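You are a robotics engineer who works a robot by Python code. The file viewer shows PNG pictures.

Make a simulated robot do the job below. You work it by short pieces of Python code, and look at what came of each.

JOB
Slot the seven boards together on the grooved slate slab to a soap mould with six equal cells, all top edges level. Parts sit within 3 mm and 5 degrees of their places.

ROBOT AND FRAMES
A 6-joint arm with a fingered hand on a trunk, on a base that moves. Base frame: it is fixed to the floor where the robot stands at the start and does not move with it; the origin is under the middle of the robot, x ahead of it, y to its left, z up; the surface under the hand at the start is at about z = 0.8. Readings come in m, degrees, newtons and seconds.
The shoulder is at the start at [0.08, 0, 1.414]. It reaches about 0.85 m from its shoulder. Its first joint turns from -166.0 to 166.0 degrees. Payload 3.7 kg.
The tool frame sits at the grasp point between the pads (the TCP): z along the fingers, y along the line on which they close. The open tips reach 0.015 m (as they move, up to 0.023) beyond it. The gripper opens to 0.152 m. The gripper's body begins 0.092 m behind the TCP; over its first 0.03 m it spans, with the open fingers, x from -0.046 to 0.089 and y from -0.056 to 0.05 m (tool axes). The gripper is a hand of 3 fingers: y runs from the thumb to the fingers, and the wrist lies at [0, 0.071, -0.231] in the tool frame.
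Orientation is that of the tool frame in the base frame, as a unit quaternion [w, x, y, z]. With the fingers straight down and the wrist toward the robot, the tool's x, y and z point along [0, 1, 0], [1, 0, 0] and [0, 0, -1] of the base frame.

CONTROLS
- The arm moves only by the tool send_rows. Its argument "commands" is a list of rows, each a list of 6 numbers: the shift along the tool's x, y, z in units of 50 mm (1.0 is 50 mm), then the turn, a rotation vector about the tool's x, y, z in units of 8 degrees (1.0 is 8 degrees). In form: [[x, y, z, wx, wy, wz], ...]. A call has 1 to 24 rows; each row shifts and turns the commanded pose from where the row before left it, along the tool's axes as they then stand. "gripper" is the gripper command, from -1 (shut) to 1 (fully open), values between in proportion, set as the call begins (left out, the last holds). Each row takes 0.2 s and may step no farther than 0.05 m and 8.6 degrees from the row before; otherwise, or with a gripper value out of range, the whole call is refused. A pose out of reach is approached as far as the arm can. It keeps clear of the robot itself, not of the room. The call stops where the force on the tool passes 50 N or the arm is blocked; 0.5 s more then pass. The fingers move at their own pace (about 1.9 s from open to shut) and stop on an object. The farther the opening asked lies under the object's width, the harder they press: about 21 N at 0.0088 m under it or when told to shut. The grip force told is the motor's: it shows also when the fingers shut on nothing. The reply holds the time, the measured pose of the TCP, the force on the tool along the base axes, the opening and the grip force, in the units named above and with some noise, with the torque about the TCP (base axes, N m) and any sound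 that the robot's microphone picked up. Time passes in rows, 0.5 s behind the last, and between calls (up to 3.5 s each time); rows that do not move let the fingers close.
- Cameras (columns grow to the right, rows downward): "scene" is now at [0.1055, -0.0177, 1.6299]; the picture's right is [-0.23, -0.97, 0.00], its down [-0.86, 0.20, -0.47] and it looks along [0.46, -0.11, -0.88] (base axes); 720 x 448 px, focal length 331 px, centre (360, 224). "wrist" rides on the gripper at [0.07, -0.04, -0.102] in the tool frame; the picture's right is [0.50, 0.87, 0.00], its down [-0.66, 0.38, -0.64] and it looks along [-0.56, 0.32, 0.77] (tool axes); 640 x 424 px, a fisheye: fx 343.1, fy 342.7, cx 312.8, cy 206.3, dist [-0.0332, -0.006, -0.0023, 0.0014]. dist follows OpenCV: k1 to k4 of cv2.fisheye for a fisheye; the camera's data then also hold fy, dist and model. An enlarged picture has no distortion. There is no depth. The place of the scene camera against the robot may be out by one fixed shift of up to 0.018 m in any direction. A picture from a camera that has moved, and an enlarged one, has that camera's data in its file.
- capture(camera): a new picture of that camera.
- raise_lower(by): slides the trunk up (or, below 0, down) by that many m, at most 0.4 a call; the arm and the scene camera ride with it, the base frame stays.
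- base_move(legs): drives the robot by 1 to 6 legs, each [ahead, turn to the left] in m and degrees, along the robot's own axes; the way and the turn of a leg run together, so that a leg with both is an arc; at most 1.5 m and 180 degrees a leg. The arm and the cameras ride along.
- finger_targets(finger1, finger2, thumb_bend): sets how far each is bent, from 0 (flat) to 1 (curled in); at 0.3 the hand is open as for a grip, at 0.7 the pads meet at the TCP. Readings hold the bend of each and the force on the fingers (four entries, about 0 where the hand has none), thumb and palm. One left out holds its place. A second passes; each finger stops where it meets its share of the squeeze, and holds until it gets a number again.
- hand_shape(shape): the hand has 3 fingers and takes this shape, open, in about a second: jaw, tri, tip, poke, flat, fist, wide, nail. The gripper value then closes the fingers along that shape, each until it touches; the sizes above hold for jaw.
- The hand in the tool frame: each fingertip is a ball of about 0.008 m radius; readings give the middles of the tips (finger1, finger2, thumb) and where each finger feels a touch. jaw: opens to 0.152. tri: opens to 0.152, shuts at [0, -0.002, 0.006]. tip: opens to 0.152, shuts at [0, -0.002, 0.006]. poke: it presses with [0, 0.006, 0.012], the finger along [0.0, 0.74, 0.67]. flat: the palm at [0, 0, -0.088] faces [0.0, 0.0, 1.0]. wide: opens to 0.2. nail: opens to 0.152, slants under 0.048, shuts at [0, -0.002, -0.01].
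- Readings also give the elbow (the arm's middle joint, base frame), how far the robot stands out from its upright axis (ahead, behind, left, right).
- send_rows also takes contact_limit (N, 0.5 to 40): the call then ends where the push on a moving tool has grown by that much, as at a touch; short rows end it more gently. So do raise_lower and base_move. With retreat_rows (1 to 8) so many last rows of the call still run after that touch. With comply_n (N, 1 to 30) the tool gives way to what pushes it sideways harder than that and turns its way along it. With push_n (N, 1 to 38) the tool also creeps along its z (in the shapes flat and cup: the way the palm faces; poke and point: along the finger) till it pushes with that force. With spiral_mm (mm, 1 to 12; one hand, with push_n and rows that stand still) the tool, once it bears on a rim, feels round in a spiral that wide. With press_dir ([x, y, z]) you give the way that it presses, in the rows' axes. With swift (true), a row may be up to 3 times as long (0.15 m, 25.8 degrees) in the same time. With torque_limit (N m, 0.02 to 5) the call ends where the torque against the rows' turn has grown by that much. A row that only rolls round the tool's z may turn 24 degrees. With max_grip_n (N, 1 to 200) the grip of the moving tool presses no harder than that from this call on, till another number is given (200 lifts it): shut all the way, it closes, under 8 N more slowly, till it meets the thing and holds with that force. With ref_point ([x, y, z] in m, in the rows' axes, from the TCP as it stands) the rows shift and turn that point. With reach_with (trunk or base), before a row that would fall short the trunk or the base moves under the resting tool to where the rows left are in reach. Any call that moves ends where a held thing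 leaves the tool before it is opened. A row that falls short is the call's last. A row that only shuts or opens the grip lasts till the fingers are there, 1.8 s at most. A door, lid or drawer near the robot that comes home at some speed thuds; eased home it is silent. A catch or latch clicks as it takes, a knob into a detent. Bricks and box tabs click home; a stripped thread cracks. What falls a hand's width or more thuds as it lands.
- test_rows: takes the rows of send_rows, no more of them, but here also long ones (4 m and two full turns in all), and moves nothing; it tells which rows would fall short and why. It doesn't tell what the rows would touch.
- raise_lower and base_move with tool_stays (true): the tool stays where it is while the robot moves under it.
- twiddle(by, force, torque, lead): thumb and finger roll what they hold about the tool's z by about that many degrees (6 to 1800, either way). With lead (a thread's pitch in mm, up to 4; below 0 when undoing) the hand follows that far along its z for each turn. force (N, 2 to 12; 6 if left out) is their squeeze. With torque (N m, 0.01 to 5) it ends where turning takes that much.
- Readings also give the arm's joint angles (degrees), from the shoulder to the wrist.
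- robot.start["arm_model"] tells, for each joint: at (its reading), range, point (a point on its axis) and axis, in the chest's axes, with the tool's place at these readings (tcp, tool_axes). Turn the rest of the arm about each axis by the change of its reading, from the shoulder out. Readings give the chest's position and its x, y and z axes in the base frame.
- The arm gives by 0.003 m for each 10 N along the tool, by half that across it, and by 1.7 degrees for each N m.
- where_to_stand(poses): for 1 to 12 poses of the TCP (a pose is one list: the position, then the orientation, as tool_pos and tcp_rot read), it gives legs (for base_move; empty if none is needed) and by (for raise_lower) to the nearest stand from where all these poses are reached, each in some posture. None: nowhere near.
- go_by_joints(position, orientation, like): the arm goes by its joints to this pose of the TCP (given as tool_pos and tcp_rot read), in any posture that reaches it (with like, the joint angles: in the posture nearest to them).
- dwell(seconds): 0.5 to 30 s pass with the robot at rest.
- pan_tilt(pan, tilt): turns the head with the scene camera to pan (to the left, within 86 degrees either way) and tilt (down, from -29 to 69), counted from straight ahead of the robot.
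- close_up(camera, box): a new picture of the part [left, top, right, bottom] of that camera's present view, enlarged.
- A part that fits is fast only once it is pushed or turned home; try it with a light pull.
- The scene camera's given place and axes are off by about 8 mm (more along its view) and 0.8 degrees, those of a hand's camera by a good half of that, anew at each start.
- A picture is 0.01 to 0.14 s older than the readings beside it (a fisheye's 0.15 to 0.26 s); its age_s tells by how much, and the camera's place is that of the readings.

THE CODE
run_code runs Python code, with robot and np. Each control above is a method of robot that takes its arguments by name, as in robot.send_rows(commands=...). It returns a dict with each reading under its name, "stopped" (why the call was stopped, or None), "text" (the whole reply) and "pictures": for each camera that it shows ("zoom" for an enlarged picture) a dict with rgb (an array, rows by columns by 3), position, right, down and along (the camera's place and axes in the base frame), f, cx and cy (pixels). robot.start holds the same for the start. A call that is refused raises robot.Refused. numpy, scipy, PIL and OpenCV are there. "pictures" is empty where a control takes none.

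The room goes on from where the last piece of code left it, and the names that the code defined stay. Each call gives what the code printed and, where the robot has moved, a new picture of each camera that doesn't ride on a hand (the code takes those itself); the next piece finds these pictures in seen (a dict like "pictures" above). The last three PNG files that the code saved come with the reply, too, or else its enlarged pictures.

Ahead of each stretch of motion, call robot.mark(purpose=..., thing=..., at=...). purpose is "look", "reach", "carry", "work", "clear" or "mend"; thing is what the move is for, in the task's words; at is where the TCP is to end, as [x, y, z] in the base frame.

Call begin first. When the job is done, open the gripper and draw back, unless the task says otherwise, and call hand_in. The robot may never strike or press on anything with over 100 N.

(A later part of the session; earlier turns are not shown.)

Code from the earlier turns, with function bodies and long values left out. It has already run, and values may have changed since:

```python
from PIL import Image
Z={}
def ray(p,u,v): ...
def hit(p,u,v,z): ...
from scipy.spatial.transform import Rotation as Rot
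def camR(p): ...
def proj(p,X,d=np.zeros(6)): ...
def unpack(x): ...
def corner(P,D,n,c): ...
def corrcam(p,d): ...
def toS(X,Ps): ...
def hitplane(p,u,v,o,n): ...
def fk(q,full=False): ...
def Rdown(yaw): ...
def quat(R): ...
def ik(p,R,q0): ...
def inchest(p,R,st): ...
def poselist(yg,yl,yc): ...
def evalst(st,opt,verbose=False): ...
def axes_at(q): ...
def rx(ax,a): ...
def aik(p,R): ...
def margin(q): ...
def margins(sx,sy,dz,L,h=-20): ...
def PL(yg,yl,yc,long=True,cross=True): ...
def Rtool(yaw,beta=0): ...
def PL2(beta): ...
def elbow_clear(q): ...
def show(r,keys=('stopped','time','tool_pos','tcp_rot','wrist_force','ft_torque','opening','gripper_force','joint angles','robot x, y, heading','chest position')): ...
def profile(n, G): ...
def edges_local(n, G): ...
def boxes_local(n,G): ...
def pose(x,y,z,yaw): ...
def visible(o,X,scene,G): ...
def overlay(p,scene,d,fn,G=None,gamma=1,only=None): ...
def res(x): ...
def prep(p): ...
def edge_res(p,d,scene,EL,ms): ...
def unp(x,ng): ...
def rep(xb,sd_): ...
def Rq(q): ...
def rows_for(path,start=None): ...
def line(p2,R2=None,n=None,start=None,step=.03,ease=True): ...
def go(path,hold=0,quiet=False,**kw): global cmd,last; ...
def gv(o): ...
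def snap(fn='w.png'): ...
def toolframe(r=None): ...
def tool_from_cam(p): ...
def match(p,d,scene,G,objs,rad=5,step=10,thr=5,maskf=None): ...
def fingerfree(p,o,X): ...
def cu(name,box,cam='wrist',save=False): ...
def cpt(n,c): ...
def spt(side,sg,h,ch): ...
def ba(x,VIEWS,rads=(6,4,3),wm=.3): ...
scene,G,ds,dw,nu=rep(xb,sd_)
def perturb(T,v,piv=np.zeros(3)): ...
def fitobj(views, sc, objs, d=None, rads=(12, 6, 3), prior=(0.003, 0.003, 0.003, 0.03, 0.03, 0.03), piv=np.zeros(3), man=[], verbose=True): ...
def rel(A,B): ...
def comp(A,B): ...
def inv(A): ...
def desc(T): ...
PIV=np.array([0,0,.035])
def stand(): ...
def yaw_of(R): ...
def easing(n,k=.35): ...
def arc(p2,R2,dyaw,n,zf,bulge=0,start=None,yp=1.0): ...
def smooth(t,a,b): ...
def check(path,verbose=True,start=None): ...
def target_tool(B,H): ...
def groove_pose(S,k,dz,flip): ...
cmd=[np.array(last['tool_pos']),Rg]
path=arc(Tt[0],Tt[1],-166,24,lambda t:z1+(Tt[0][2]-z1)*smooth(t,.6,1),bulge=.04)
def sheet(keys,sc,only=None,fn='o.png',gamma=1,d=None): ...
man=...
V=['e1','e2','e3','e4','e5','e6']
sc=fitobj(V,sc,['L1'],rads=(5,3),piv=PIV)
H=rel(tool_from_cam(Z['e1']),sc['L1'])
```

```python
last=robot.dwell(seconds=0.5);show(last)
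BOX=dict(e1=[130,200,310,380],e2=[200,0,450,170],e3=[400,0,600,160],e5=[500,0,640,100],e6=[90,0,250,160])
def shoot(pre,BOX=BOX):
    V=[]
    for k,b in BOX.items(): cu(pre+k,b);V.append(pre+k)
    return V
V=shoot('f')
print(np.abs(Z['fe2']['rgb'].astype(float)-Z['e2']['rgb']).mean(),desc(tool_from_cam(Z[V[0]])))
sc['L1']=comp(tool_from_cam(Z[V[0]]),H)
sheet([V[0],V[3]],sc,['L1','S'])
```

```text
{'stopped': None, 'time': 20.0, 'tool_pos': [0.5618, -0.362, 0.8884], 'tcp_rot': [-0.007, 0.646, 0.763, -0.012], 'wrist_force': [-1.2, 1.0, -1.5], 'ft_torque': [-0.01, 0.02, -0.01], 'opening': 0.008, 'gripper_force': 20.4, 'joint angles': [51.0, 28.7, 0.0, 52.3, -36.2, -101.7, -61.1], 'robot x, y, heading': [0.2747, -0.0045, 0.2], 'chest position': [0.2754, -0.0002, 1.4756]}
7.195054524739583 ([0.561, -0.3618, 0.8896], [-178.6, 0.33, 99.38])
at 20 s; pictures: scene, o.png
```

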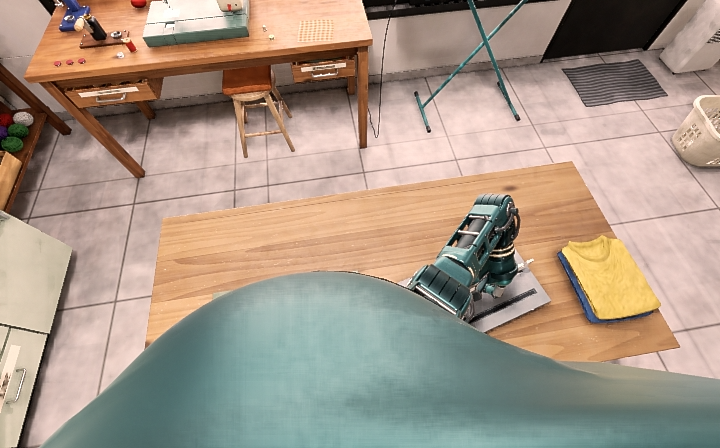

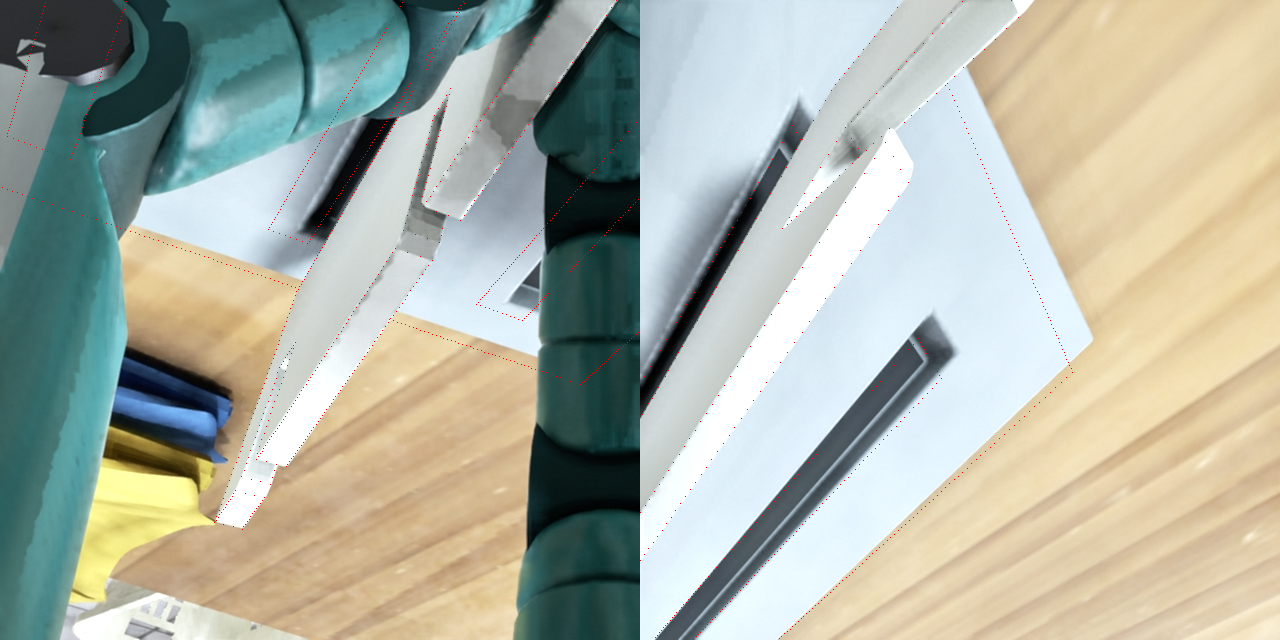

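```python
sc['S']=scene['S']
man=[(V[3],'S',(.1,.1753,0),(453,341)),(V[3],'S',(.0547,.1547,0),(293,313)),(V[3],'S',(.0693,.1547,0),(319,351)),(V[0],'S',(.0547,-.1547,0),(505,302)),(V[0],'S',(-.0054,-.1547,0),(298,231))]
sc=fitobj(V,sc,['S'],rads=(0,6,3),man=man,prior=(.01,.01,.01,.01,.01,.02))
sc=fitobj(V,sc,['S'],rads=(4,3),prior=(.01,.01,.01,.01,.01,.02))
sc=fitobj(V,sc,['L1'],rads=(5,3),piv=PIV)
print('slab',desc(sc['S']),'board in slab',desc(rel(sc['S'],sc['L1'])))
H=rel(tool_from_cam(Z[V[0]]),sc['L1']);print(desc(H))
sheet([V[0],V[1],V[3],V[4]],sc,['L1','S'])
```

```text
['S'] n 148 rms 0.33 d mm [-1.3  1.4 -0.2] deg [-0.04 -0.04 -0.19] sd [0.09 0.24 0.13] [0.1  0.14 0.07]
['S'] n 134 rms 0.26 d mm [-0.  -0.2  0. ] deg [ 0.04 -0.05  0.05] sd [0.1  0.25 0.14] [0.1  0.15 0.08]
['L1'] n 306 rms 0.35 d mm [ 0.   0.  -0.1] deg [ 0.03 -0.   -0.01] sd [0.04 0.07 0.09] [0.06 0.1  0.02]
slab ([0.5537, -0.3618, 0.8324], [-0.0, -0.09, 8.94]) board in slab ([0.0013, -0.0024, 0.0168], [0.11, 0.09, -179.65])
([-0.001, -0.005, 0.0405], [179.79, -1.58, -89.91])
at 20 s; pictures: o.png
```

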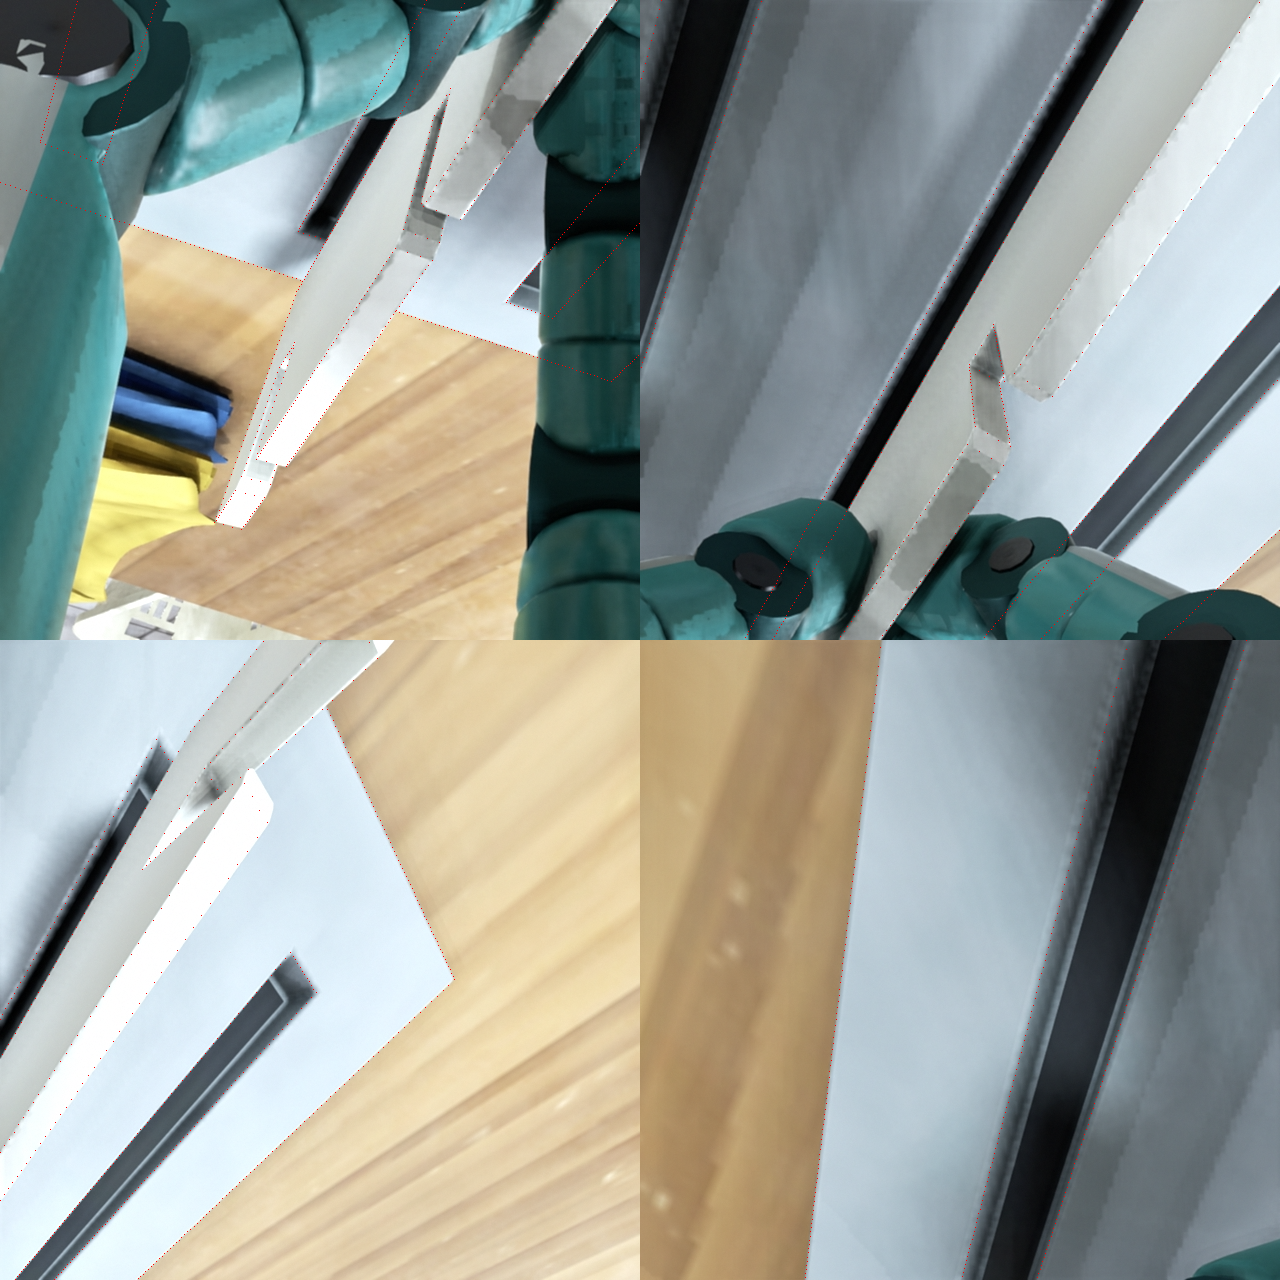

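```python
def servo_target(view,B,Bstar):
    Tc=tool_from_cam(Z[view]);Tn=comp(comp(Bstar,inv(B)),Tc);return comp(tuple(cmd),rel(Tc,Tn))
def measure(pre,n,sc,H,static=['S'],BOX=BOX,rads=(8,4,3)):
    V=shoot(pre,BOX);sc=dict(sc);sc[n]=comp(tool_from_cam(Z[V[0]]),H)
    sc=fitobj(V,sc,[n],rads=rads,piv=PIV)
    sc=fitobj(V,sc,static,rads=rads,prior=(.005,.005,.005,.01,.01,.02))
    H=rel(tool_from_cam(Z[V[0]]),sc[n])
    print('slab',desc(sc['S']),'\nboard in slab',desc(rel(sc['S'],sc[n])),'\nin hand',desc(H))
    return V,sc,H
T=servo_target(V[0],sc['L1'],groove_pose(sc['S'],0,.003,1))
r=go(line(*T,n=3),hold=2)
V,sc,H=measure('g','L1',sc,H)
sheet([V[0],V[3]],sc,['L1','S'])
```

```text
stop: None | t 21.1 pos [ 0.56   -0.3613  0.8765] err mm [ 0.5 -2.4  1.7] deg [-0.06 -0.02 -0.04] F [0.4, 0.0, -1.3] T [0.03, 0.0, 0.0] open 0.008 grip 20.5
   tips [[0.0047, 0.0023, 0.0046], [-0.0065, 0.0034, 0.0039], [-0.0001, -0.014, 0.0045]] q [51.1, 29.6, 0.0, 47.5, -35.6, -98.7, -58.5] chest [0.2754, -0.0001, 1.4756]
    ['mean force: [0.12, 0.13, -1.02]', 'touch: [-, -, [-0.0002, -0.009, 0.005]]', "joints allow a turn about the tool's z of: [40.0, -100.0]"]
['L1'] n 303 rms 0.34 d mm [-0.  -0.1  0.1] deg [-0.09 -0.06 -0.02] sd [0.04 0.08 0.1 ] [0.06 0.1  0.02]
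['S'] n 106 rms 0.24 d mm [-0.1 -1.7  0.2] deg [-0.16 -0.03  0.01] sd [0.1  0.28 0.14] [0.1  0.14 0.09]
slab ([0.5538, -0.3635, 0.8326], [-0.16, -0.12, 8.95]) 
board in slab ([0.0001, 0.0, 0.0024], [-0.04, -0.03, 179.9]) 
in hand ([-0.0008, -0.005, 0.0403], [179.7, -1.52, -89.9])
at 21 s; pictures: scene, o.png
```

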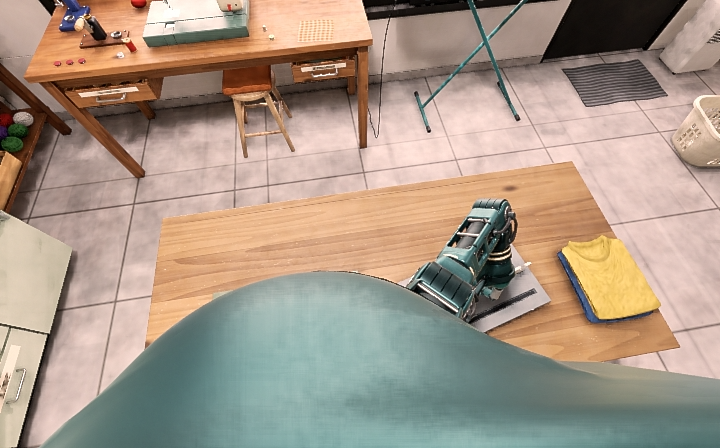

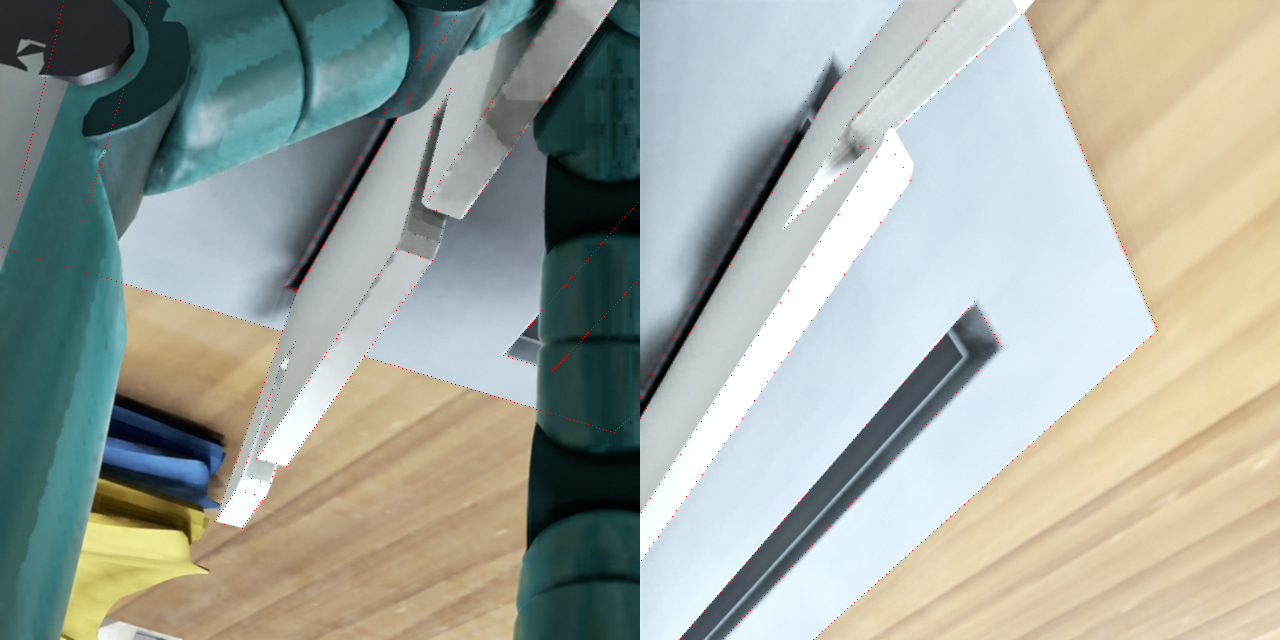

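```python
r=go(line(cmd[0]+[0,0,-.0105],n=5,ease=False),hold=2,contact_limit=6)
V,sc,H=measure('h','L1',sc,H)
sheet([V[0],V[3]],sc,['L1','S'])
```

```text
stop: None | t 22.7 pos [ 0.5602 -0.3601  0.8661] err mm [ 0.7 -1.2  1.8] deg [-0.13 -0.11  0.13] F [0.3, 0.2, 5.0] T [-0.01, 0.05, 0.01] open 0.008 grip 21.4
   tips [[0.0047, 0.0023, 0.0046], [-0.0055, 0.0026, 0.0042], [-0.0001, -0.014, 0.0045]] q [51.0, 30.7, 0.0, 43.5, -35.4, -96.4, -56.6] chest [0.2748, 0.0005, 1.4756]
    ['mean force: [-0.68, 0.03, 4.48]', 'touch: [-, -, [-0.0006, -0.0083, 0.0045]]', "joints allow a turn about the tool's z of: [30.0, -100.0]"]
['L1'] n 297 rms 0.33 d mm [ 0.1 -0.   0.4] deg [-0.12 -0.43 -0.03] sd [0.05 0.06 0.08] [0.05 0.17 0.02]
['S'] n 120 rms 0.32 d mm [ 0.7 -0.6  0.8] deg [ 0.09 -0.11 -0.08] sd [0.11 0.28 0.13] [0.1  0.13 0.09]
slab ([0.5546, -0.364, 0.8334], [-0.07, -0.23, 8.87]) 
board in slab ([0.0001, -0.0002, -0.0051], [-0.01, -0.56, 179.88]) 
in hand ([-0.0007, -0.0053, 0.04], [179.58, -1.09, -89.87])
at 23 s; pictures: scene, o.png
```

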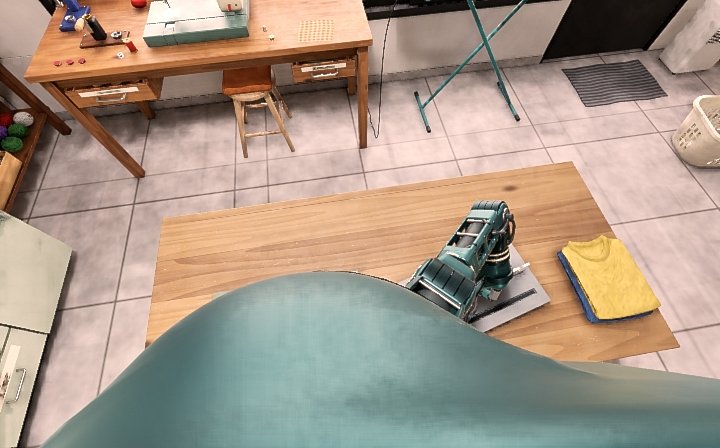

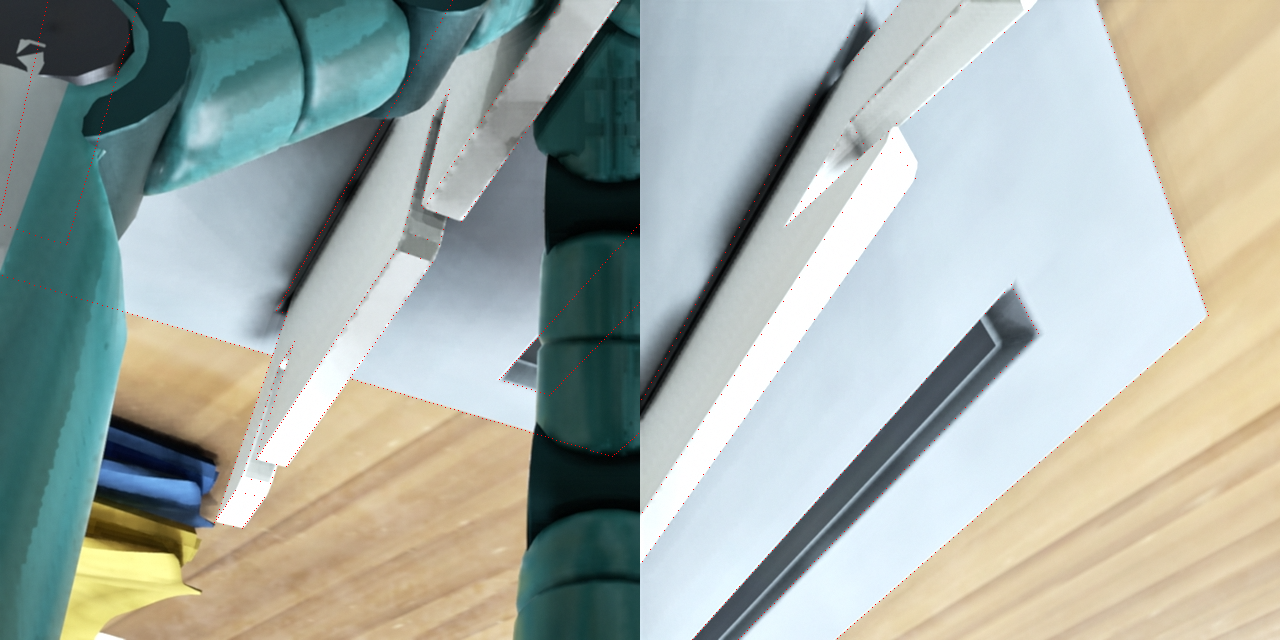

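```python
robot.mark(purpose='clear',thing='thin long board',at=[cmd[0][0],cmd[0][1],0.915])
path=[tuple(cmd)]+line([cmd[0][0],cmd[0][1],0.915],n=4)
r=go(path,hold=2,gripper=gv(.036))
V=shoot('i');snap()
sc=fitobj(V,sc,['S','L1'],rads=(10,5,3),prior=(.005,.005,.005,.01,.01,.02))
sc=fitobj(V,sc,['S'],rads=(4,3),prior=(.005,.005,.005,.01,.01,.02));sc=fitobj(V,sc,['L1'],rads=(6,3),piv=PIV)
print(desc(sc['S']),desc(rel(sc['S'],sc['L1'])))
sheet([V[0],V[3]],sc,['L1','S'])
```

```text
stop: None | t 26.1 pos [ 0.5601 -0.3599  0.9151] err mm [ 0.6 -1.   0.1] deg [-0.05 -0.02  0.13] F [-0.2, 0.2, 0.6] T [-0.03, 0.0, -0.01] open 0.0358 grip 0.0
   tips [[0.0233, 0.0132, 0.0053], [-0.0236, 0.0135, 0.0057], [0.0007, -0.0259, 0.0057]] q [51.1, 26.7, 0.0, 61.5, -37.2, -107.7, -65.4] chest [0.2753, -0.0, 1.4756]
    ['mean force: [0.05, 0.14, 0.3]', "joints allow a turn about the tool's z of: [20.0, -100.0]"]
['S', 'L1'] n 381 rms 0.34 d mm [ 0.   0.6 -0.7] deg [ 0.02 -0.13 -0.02] sd [0.04 0.07 0.08] [0.05 0.06 0.03]
['S'] n 138 rms 0.30 d mm [ 0.1 -0.   0.1] deg [ 0.07  0.25 -0.05] sd [0.1  0.27 0.18] [0.12 0.18 0.08]
['L1'] n 240 rms 0.33 d mm [ 0. -0. -0.] deg [ 0.02 -0.09  0.01] sd [0.07 0.09 0.11] [0.07 0.23 0.03]
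([0.5547, -0.3634, 0.8328], [0.02, -0.12, 8.8]) ([-0.0001, -0.0002, -0.0052], [0.08, -0.4, 179.94])
at 26 s; pictures: scene, w.png, o.png
```

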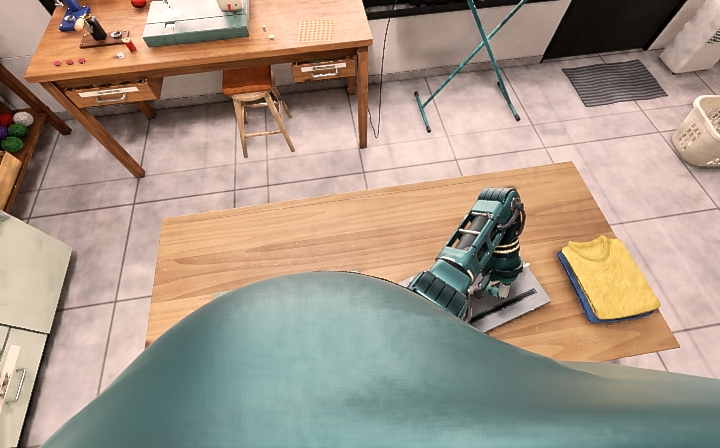

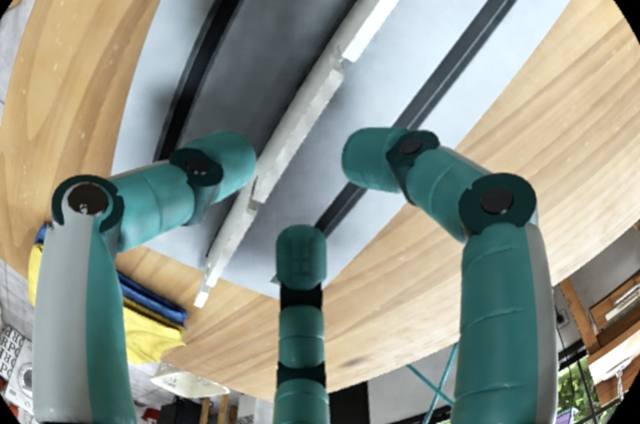

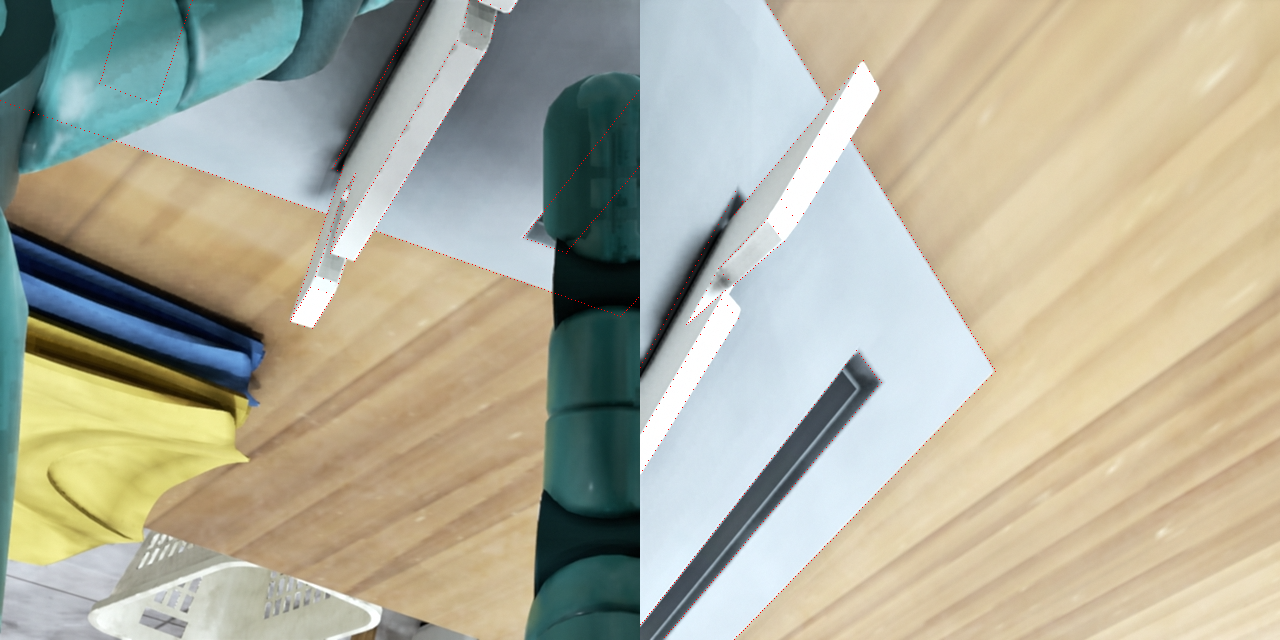

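```python
scene=dict(sc);S_ref=sc['S']
def reach(n,dyaw,thing,nrows=22,zpre=.90,bulge=.03,opening=.04,yo=.005):
    global scene
    c=scene[n][0];Rg=Rdown(175.5);pg=np.r_[c[:2],zpre]+Rg[:,1]*yo;z1=cmd[0][2]
    path=arc(pg,Rg,dyaw,nrows,lambda t:z1+(zpre-z1)*smooth(t,.7,1),bulge=bulge);check(path,False)
    tx=robot.test_rows(commands=rows_for(path))['text'];print(tx.split('\n')[0])
    assert tx.startswith('every row')
    robot.mark(purpose='reach',thing=thing,at=[float(pg[0]),float(pg[1]),0.859])
    return go(path,hold=2,gripper=gv(opening))
r=reach('L2',166,'thick long board')
BOXR=dict(e1=[150,180,330,360],e2=[230,0,450,190],e3=[400,0,600,160],e5=[500,0,640,100],e4=[320,210,490,390])
V=shoot('j',BOXR)
sc=fitobj(V,scene,['L2','L3','C1','C2','C3','C4'],rads=(16,8,4),prior=(.005,.005,.005,.01,.01,.02))
sc=fitobj(V,sc,['L2'],rads=(5,3),piv=PIV);print(desc(sc['L2']),desc(rel(tool_from_cam(Z[V[0]]),sc['L2'])))
sheet([V[0],V[1],V[3],V[4]],sc)
```

```text
min [7.2682 0.1028] max step 27.38796542563091 8.335522853487568
every row is in reach
stop: None | t 31.0 pos [0.6169 0.1262 0.8991] err mm [-0.7 -0.3 -0.9] deg [-0.17 -0.16  0.04] F [0.0, -0.5, -0.6] T [0.02, 0.0, -0.01] open 0.0399 grip 0.0
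   tips [[0.0251, 0.0137, 0.0065], [-0.0239, 0.0139, 0.0059], [0.0003, -0.0279, 0.0061]] q [-34.4, -10.9, 0.0, 107.6, -26.4, -66.0, -136.9] chest [0.2752, 0.0003, 1.4756]
    ['mean force: [0.01, 0.34, 0.31]', "joints allow a turn about the tool's z of: [80.0, -20.0]"]
['L2', 'L3', 'C1', 'C2', 'C3', 'C4'] n 1082 rms 0.28 d mm [ 0.1  1.6 -1.7] deg [ 0.1  -0.15  0.07] sd [0.04 0.04 0.07] [0.03 0.04 0.02]
['L2'] n 365 rms 0.31 d mm [-0.  0.  0.] deg [0.   0.19 0.01] sd [0.04 0.04 0.07] [0.04 0.14 0.02]
([0.6227, 0.1277, 0.8165], [0.1, 0.05, -4.42]) ([-0.0012, -0.0033, 0.0821], [-179.75, -0.11, -90.09])
at 31 s; pictures: scene, o.png
```

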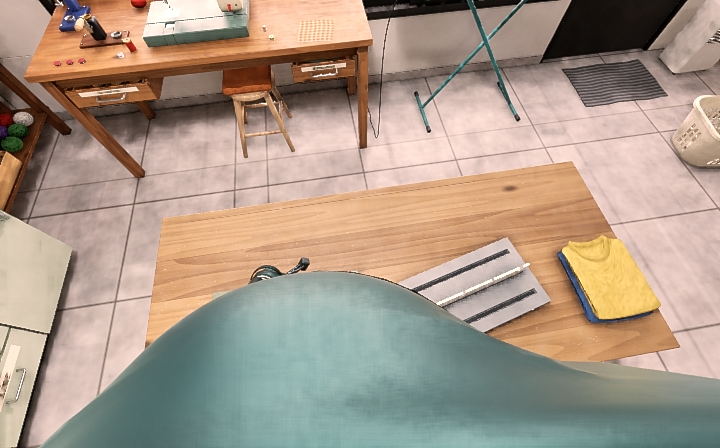

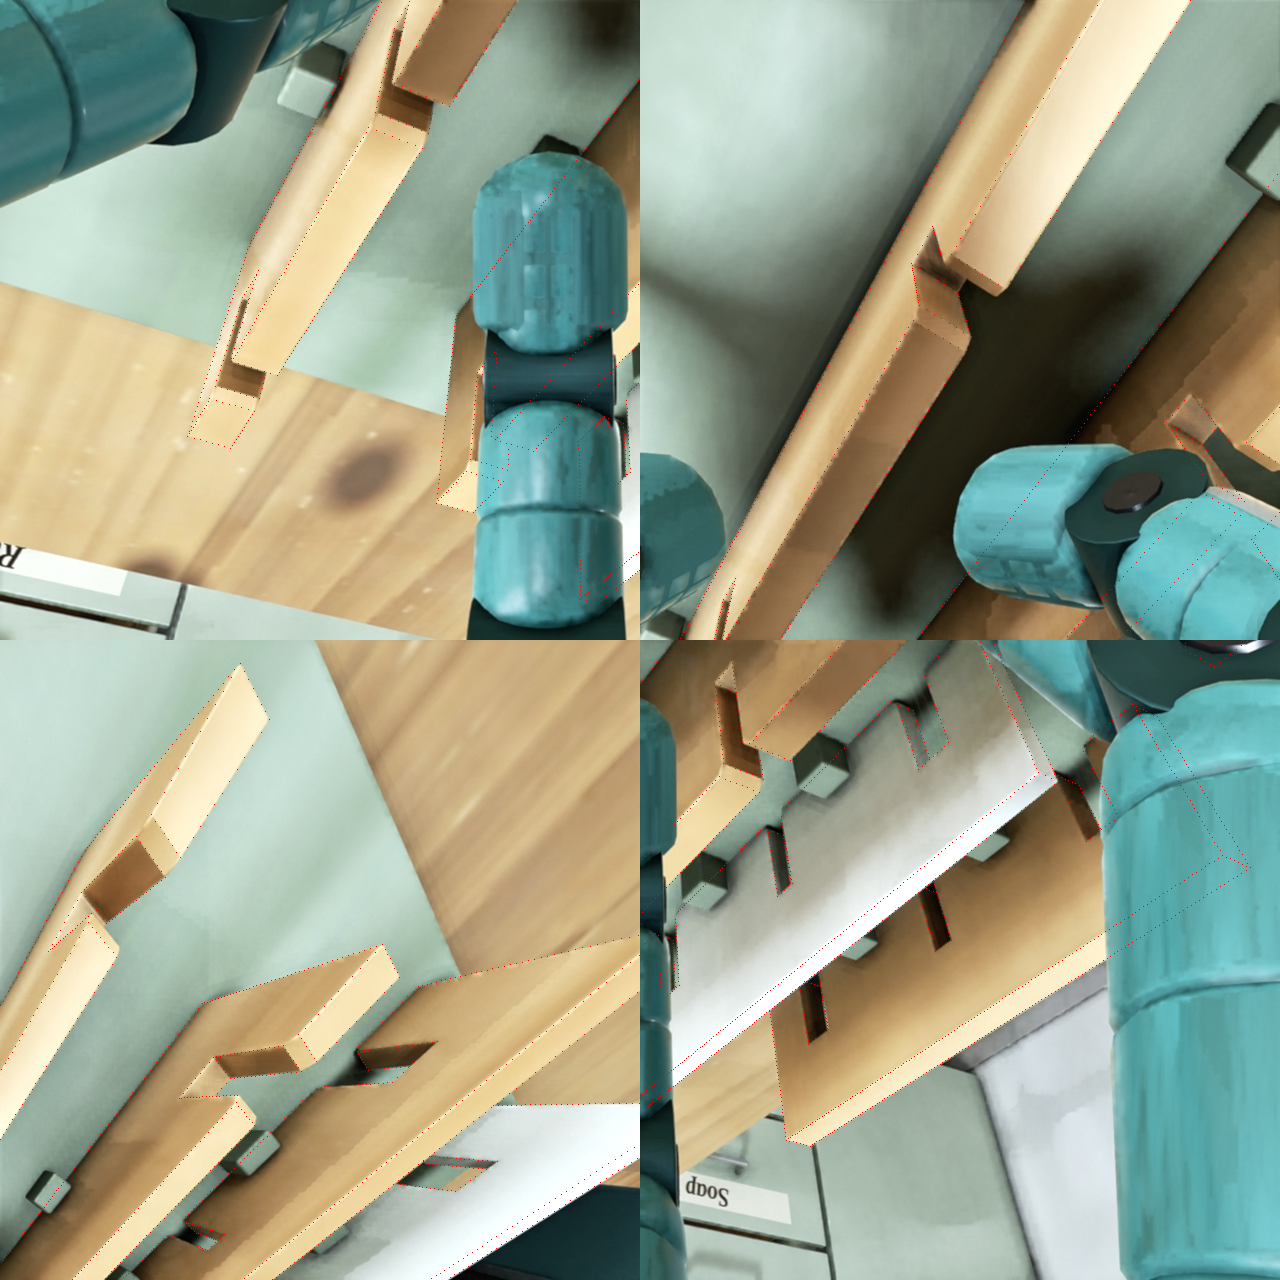

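```python
R0h=Rdown(175.5).T@Rot.from_euler('z',-4.5,degrees=True).as_matrix()
def grasp(n,V,sc,thing,dest,depth=.040,yo=.005,lift=.074):
    Tc=tool_from_cam(Z[V[0]]);h=rel(Tc,sc[n])
    dy=Rot.from_matrix(h[1]@R0h.T).as_rotvec()[2]
    R2=cmd[1]@Rot.from_rotvec([0,0,dy]).as_matrix()
    p2=cmd[0]+cmd[1]@(h[0]-[0,-yo,depth])
    go(line(p2,R2,n=4),quiet=True)
    r=go([],hold=3,gripper=-1);print(r['finger forces'])
    assert r['gripper_force']>15 and r['opening']>.004
    robot.mark(purpose='carry',thing=thing,at=[float(v) for v in dest])
    return go(line(cmd[0]+[0,0,lift],n=6))
scene=dict(sc)
r=grasp('L2',V,sc,'thick long board',groove_pose(S_ref,1,.035,1)[0])
BOXH=dict(e1=[150,210,300,380],e2=[260,0,450,170],e5=[500,0,640,100])
def inhand(pre,n,H0,sc,BOX=BOXH):
    V=shoot(pre,BOX);s={n:comp(tool_from_cam(Z[V[0]]),H0)}
    s=fitobj(V,s,[n],rads=(16,8,4,3),piv=PIV,prior=(.003,.003,.003,.05,.05,.05));H=rel(tool_from_cam(Z[V[0]]),s[n]);print('in hand',desc(H))
    sheet(V,s,[n]);return H
H=inhand('k','L2',(np.array([0,-.005,.040]),R0h),sc)
```

```text
stop: None | t 32.2 pos [0.6174 0.1269 0.8583] err mm [ 1.3 -0.9  0.4] deg [-0.16  0.01 -0.21] F [0.5, 0.5, 0.0] T [0.01, 0.02, 0.0] open 0.0399 grip 0.0
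    ["joints allow a turn about the tool's z of: [100.0, -20.0]"]
stop: None | t 34.1 pos [0.6172 0.1269 0.8582] err mm [ 1.1 -0.9  0.3] deg [-0.16  0.01 -0.21] F [-0.3, -0.8, -0.2] T [0.02, -0.02, 0.0] open 0.012 grip 21.2
   tips [[0.0067, 0.004, 0.0032], [-0.0062, 0.0032, 0.0055], [0.0002, -0.0185, 0.0062]] q [-34.8, -10.4, 0.0, 98.1, -28.8, -58.3, -131.9] chest [0.2753, 0.0003, 1.4755]
    ['mean force: [-0.02, 0.08, 0.15]', 'touch: [-, [-0.0042, 0.001, 0.0058], [-0.0001, -0.0126, 0.0062]]', "joints allow a turn about the tool's z of: [100.0, -20.0]"]
[0.0, 11.4, 0.0, 0.0, 10.7, 0.1]
stop: None | t 35.8 pos [0.6186 0.1279 0.9322] err mm [2.5 0.1 0.3] deg [-0.09 -0.24 -0.21] F [-0.4, 0.6, -1.3] T [-0.01, -0.01, -0.02] open 0.012 grip 21.0
   tips [[0.0059, 0.0031, 0.003], [-0.0058, 0.0033, 0.0053], [0.0002, -0.0185, 0.0062]] q [-34.9, -10.7, 0.0, 114.6, -25.5, -72.7, -139.7] chest [0.2755, 0.0003, 1.4756]
    ['touch: [-, -, [0.0004, -0.013, 0.0054]]', "joints allow a turn about the tool's z of: [70.0, -20.0]"]
['L2'] n 166 rms 0.39 d mm [ 1.7 -0.5  0.7] deg [-0.1   0.13 -0.49] sd [0.06 0.04 0.06] [0.03 0.15 0.04]
in hand ([0.0005, -0.0066, 0.0393], [179.9, -0.13, -89.51])
at 36 s; pictures: scene, o.png
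```

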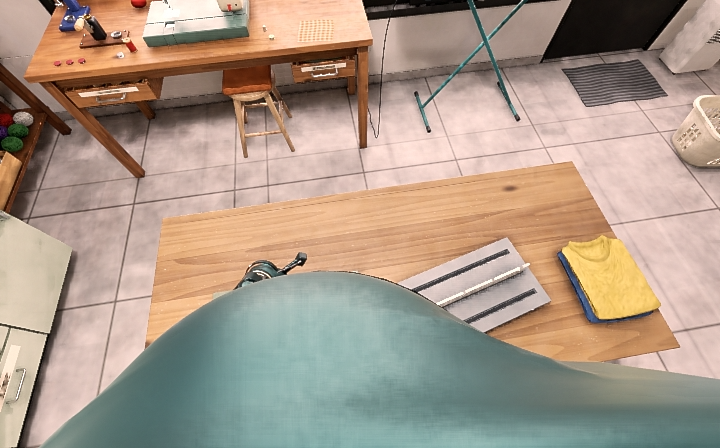

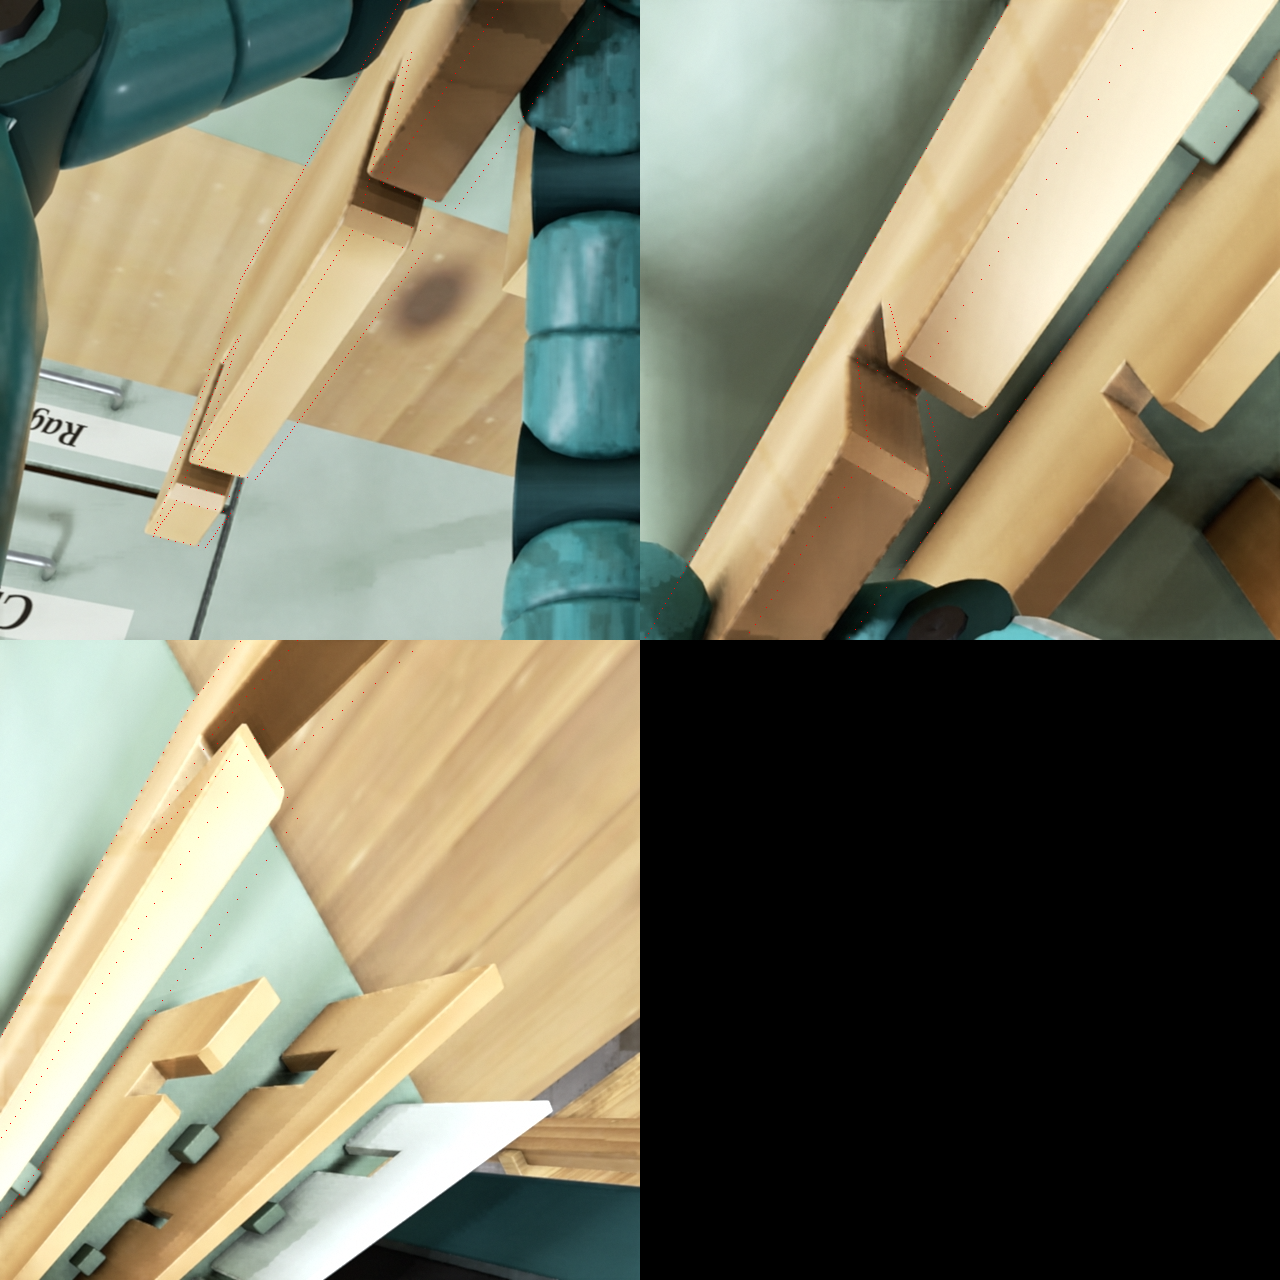

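```python
def fitscore(views,sc,n,d=None):
    d=dw if d is None else d;EL={n:edges_local(n,G)};tot=0
    for k in views:
        ms=match(Z[k],d,sc,G,[n],rad=3,step=12);r=edge_res(Z[k],d,sc,EL,ms)
        if len(r): w=np.concatenate([m['w'] for m in ms]);tot+=(w*np.exp(-(r/w/1.5)**2)).sum()
    return tot
def robustfit(V,sc,n,starts=None):
    best=None
    for dx,ro in starts or [(0,0),(.0025,0),(-.0025,0),(0,3),(0,-3),(.0025,3),(.0025,-3),(-.0025,3),(-.0025,-3),(.0025,6),(-.0025,-6)]:
        s=dict(sc);s[n]=perturb(sc[n],np.array([dx,0,0,0,np.radians(ro),0]),PIV)
        s=fitobj(V,s,[n],rads=(14,7,3),piv=PIV,prior=(.004,.004,.004,.06,.08,.06),verbose=False);sco=fitscore(V,s,n)
        if best is None or sco>best[0]: best=(sco,s)
    print('score',round(best[0],1))
    return fitobj(V,best[1],[n],rads=(4,3),piv=PIV)
def inhand(pre,n,H0,BOX=BOXH):
    V=shoot(pre,BOX);s={n:comp(tool_from_cam(Z[V[0]]),H0)}
    s=robustfit(V,s,n);H=rel(tool_from_cam(Z[V[0]]),s[n]);print('in hand',desc(H))
    sheet(V[:2],s,[n]);return H
H=inhand('k','L2',(np.array([0,-.005,.040]),R0h))
Tt=target_tool(groove_pose(S_ref,1,0.012,1),H);print(desc(Tt))
z1=cmd[0][2]
path=arc(Tt[0],Tt[1],-166,24,lambda t:z1+.003*smooth(t,0,.3),bulge=.04)
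check(path)
```

```text
score 231.1
['L2'] n 336 rms 0.34 d mm [-0.  0. -0.] deg [ 0.01 -0.   -0.  ] sd [0.04 0.04 0.06] [0.03 0.11 0.02]
in hand ([0.0001, -0.0062, 0.0398], [-179.91, -2.75, -89.65])
([0.6239, -0.3529, 0.8843], [-177.37, -0.13, 99.15])
[0.618 0.121 0.932] 173 [ -34.  -11.    0.  115.  -26.  -73. -138.] [32.17  0.11]
[0.622 0.108 0.932] 168 [ -32.  -11.    0.  115.  -28.  -75. -136.] [32.15  0.11]
[0.627 0.088 0.933] 160 [ -29.  -11.    0.  115.  -30.  -76. -132.] [32.25  0.11]
[0.633 0.066 0.933] 153 [ -25.  -10.    0.  114.  -31.  -78. -129.] [32.53  0.12]
[0.639 0.044 0.934] 145 [ -21.  -10.    0.  114.  -33.  -80. -126.] [33.02  0.12]
[0.644 0.02  0.934] 138 [ -17.   -9.    0.  113.  -34.  -82. -123.] [32.88  0.12]
[ 0.648 -0.004  0.935] 130 [ -12.   -8.    0.  112.  -35.  -84. -121.] [31.13  0.13]
[ 0.652 -0.028  0.935] 123 [  -8.   -6.    0.  111.  -36.  -86. -118.] [29.45  0.14]
[ 0.655 -0.053  0.935] 115 [  -3.   -5.    0.  109.  -37.  -87. -116.] [27.76  0.15]
[ 0.656 -0.079  0.935] 108 [   1.   -3.    0.  108.  -38.  -89. -114.] [26.05  0.16]
[ 0.657 -0.104  0.935] 100 [   6.   -1.    0.  105.  -39.  -91. -111.] [24.28  0.17]
[ 0.657 -0.128  0.935] 92 [  10.    1.    0.  103.  -40.  -93. -108.] [22.45  0.18]
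[ 0.656 -0.152  0.935] 85 [  14.    3.    0.  100.  -41.  -94. -105.] [20.55  0.19]
[ 0.654 -0.176  0.935] 77 [  18.    6.    0.   97.  -42.  -96. -102.] [18.59  0.21]
[ 0.651 -0.198  0.935] 70 [ 21.   8.   0.  94. -42. -98. -99.] [16.59  0.22]
[ 0.648 -0.22   0.935] 62 [  25.   11.    0.   90.  -43. -100.  -95.] [14.57  0.23]
[ 0.645 -0.241  0.935] 55 [  28.   14.    0.   86.  -43. -102.  -91.] [12.56  0.24]
[ 0.641 -0.261  0.935] 47 [  31.   17.    0.   82.  -43. -104.  -87.] [10.61  0.25]
[ 0.638 -0.281  0.935] 39 [  34.   20.    0.   77.  -42. -106.  -82.] [8.79 0.26]
[ 0.634 -0.299  0.935] 32 [  37.   24.    0.   71.  -41. -108.  -77.] [7.19 0.28]
[ 0.631 -0.318  0.935] 24 [  39.   27.    0.   65.  -40. -109.  -71.] [5.93 0.29]
[ 0.627 -0.335  0.935] 17 [  42.   31.    0.   57.  -38. -110.  -65.] [5.22 0.3 ]
[ 0.625 -0.347  0.935] 12 [  44.   35.    0.   52.  -36. -110.  -61.] [5.23 0.31]
[ 0.624 -0.353  0.935] 9 [  44.   36.    0.   48.  -35. -110.  -58.] [5.44 0.32]
min [5.2208 0.114 ] max step 25.20836442248863 7.566436734840959
at 36 s; pictures: o.png
```

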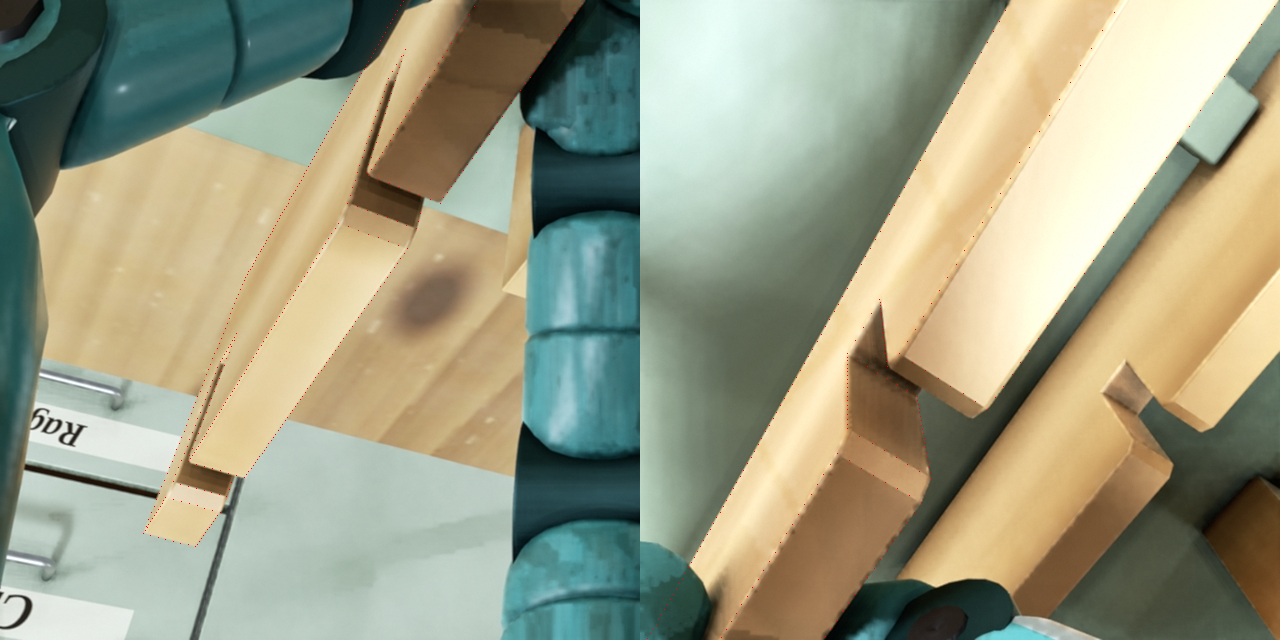

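```python
Tt=target_tool(groove_pose(S_ref,1,0.006,1),H)
down=line(Tt[0],Tt[1],n=5,start=path[-1]);fin=line(Tt[0]-[0,0,.015],n=2,start=down[-1])
check(down+fin,start=path[-1])
print(robot.test_rows(commands=rows_for(path[1::2]+down+fin))['text'])
r=go(path)
assert r['stopped'] is None
r=go(down,hold=2)
sc={'S':S_ref,'L1':scene['L1']}
V,sc,H=measure('l','L2',sc,H,static=['S','L1'],rads=(12,6,3))
sheet([V[0],V[1],V[3],V[4]],sc)
```

```text
[ 0.624 -0.353  0.927] 9 [  44.   37.    0.   45.  -35. -108.  -57.] [7.43 0.32]
[ 0.624 -0.353  0.914] 9 [  44.   38.    0.   40.  -34. -104.  -54.] [10.83  0.32]
[ 0.624 -0.353  0.899] 9 [ 44.  41.   0.  32. -33. -99. -51.] [6.8  0.33]
[ 0.624 -0.353  0.887] 9 [ 44.  47.   0.  15. -33. -91. -45.] [-9.54  0.35]
[ 0.624 -0.353  0.878] 9 None [-99   0]
[ 0.624 -0.353  0.871] 9 None [-99   0]
[ 0.624 -0.353  0.863] 9 None [-99   0]
min [-99.   0.] max step 14.408234235845066 4.501540045542064e-15
would fall short: row 17, 18, 19 (row 17: the arm is stretched; short by 0.008 m and 0.0 degrees; the last pose is in reach with the trunk moved by -0.05 m; with reach_with the robot looks for a place from which the rows are in reach)
fingertips at the last pose, as now bent (base frame): [[0.626, -0.347, 0.86], [0.628, -0.358, 0.858], [0.606, -0.356, 0.858]]
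stop: None | t 40.9 pos [ 0.6255 -0.3547  0.9343] err mm [ 1.6 -1.8 -0.6] deg [-0.07 -0.21  0.09] F [0.5, -0.5, -1.4] T [-0.02, 0.03, -0.02] open 0.0119 grip 20.8
   tips [[0.0059, 0.0031, 0.003], [-0.0058, 0.0033, 0.0053], [0.0002, -0.0185, 0.0062]] q [44.4, 36.5, 0.0, 47.9, -35.1, -109.1, -58.1] chest [0.2755, -0.0, 1.4756]
    ['touch: [-, -, [0.0003, -0.0134, 0.0062]]', "joints allow a turn about the tool's z of: [230.0, -110.0]"]
stop: None | t 42.1 pos [ 0.6242 -0.3541  0.8861] err mm [ 0.3 -1.2  7.8] deg [-0.06 -0.21  0.18] F [-0.3, 0.0, -1.2] T [-0.01, 0.0, -0.01] open 0.0119 grip 21.2
   tips [[0.0059, 0.0031, 0.003], [-0.0058, 0.0033, 0.0053], [0.0002, -0.0185, 0.0062]] q [44.2, 46.2, 0.0, 16.2, -32.9, -90.8, -45.6] chest [0.2752, 0.0004, 1.4771]
    ['touch: [-, -, [0.0005, -0.0129, 0.0062]]', 'out of reach, approached as far as the arm can: row 5 (row 5: the arm is stretched; short by 0.009 m and 0.0 degrees)', "joints allow a turn about the tool's z of: [0.0, -110.0]"]
['L2'] n 343 rms 0.30 d mm [ 0.1 -0.   0.3] deg [-0.09 -0.02 -0.01] sd [0.03 0.04 0.05] [0.03 0.1  0.02]
['S', 'L1'] n 103 rms 0.41 d mm [ 1.   0.1 -0.6] deg [0.28 0.37 0.46] sd [0.08 0.14 0.45] [0.09 0.24 0.07]
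slab ([0.5557, -0.3631, 0.8321], [0.31, 0.25, 9.26]) 
board in slab ([0.0631, -0.0018, 0.0157], [0.28, 0.56, 179.9]) 
in hand ([0.0002, -0.0063, 0.0395], [-180.0, -2.73, -89.65])
at 42 s; pictures: scene, o.png
```

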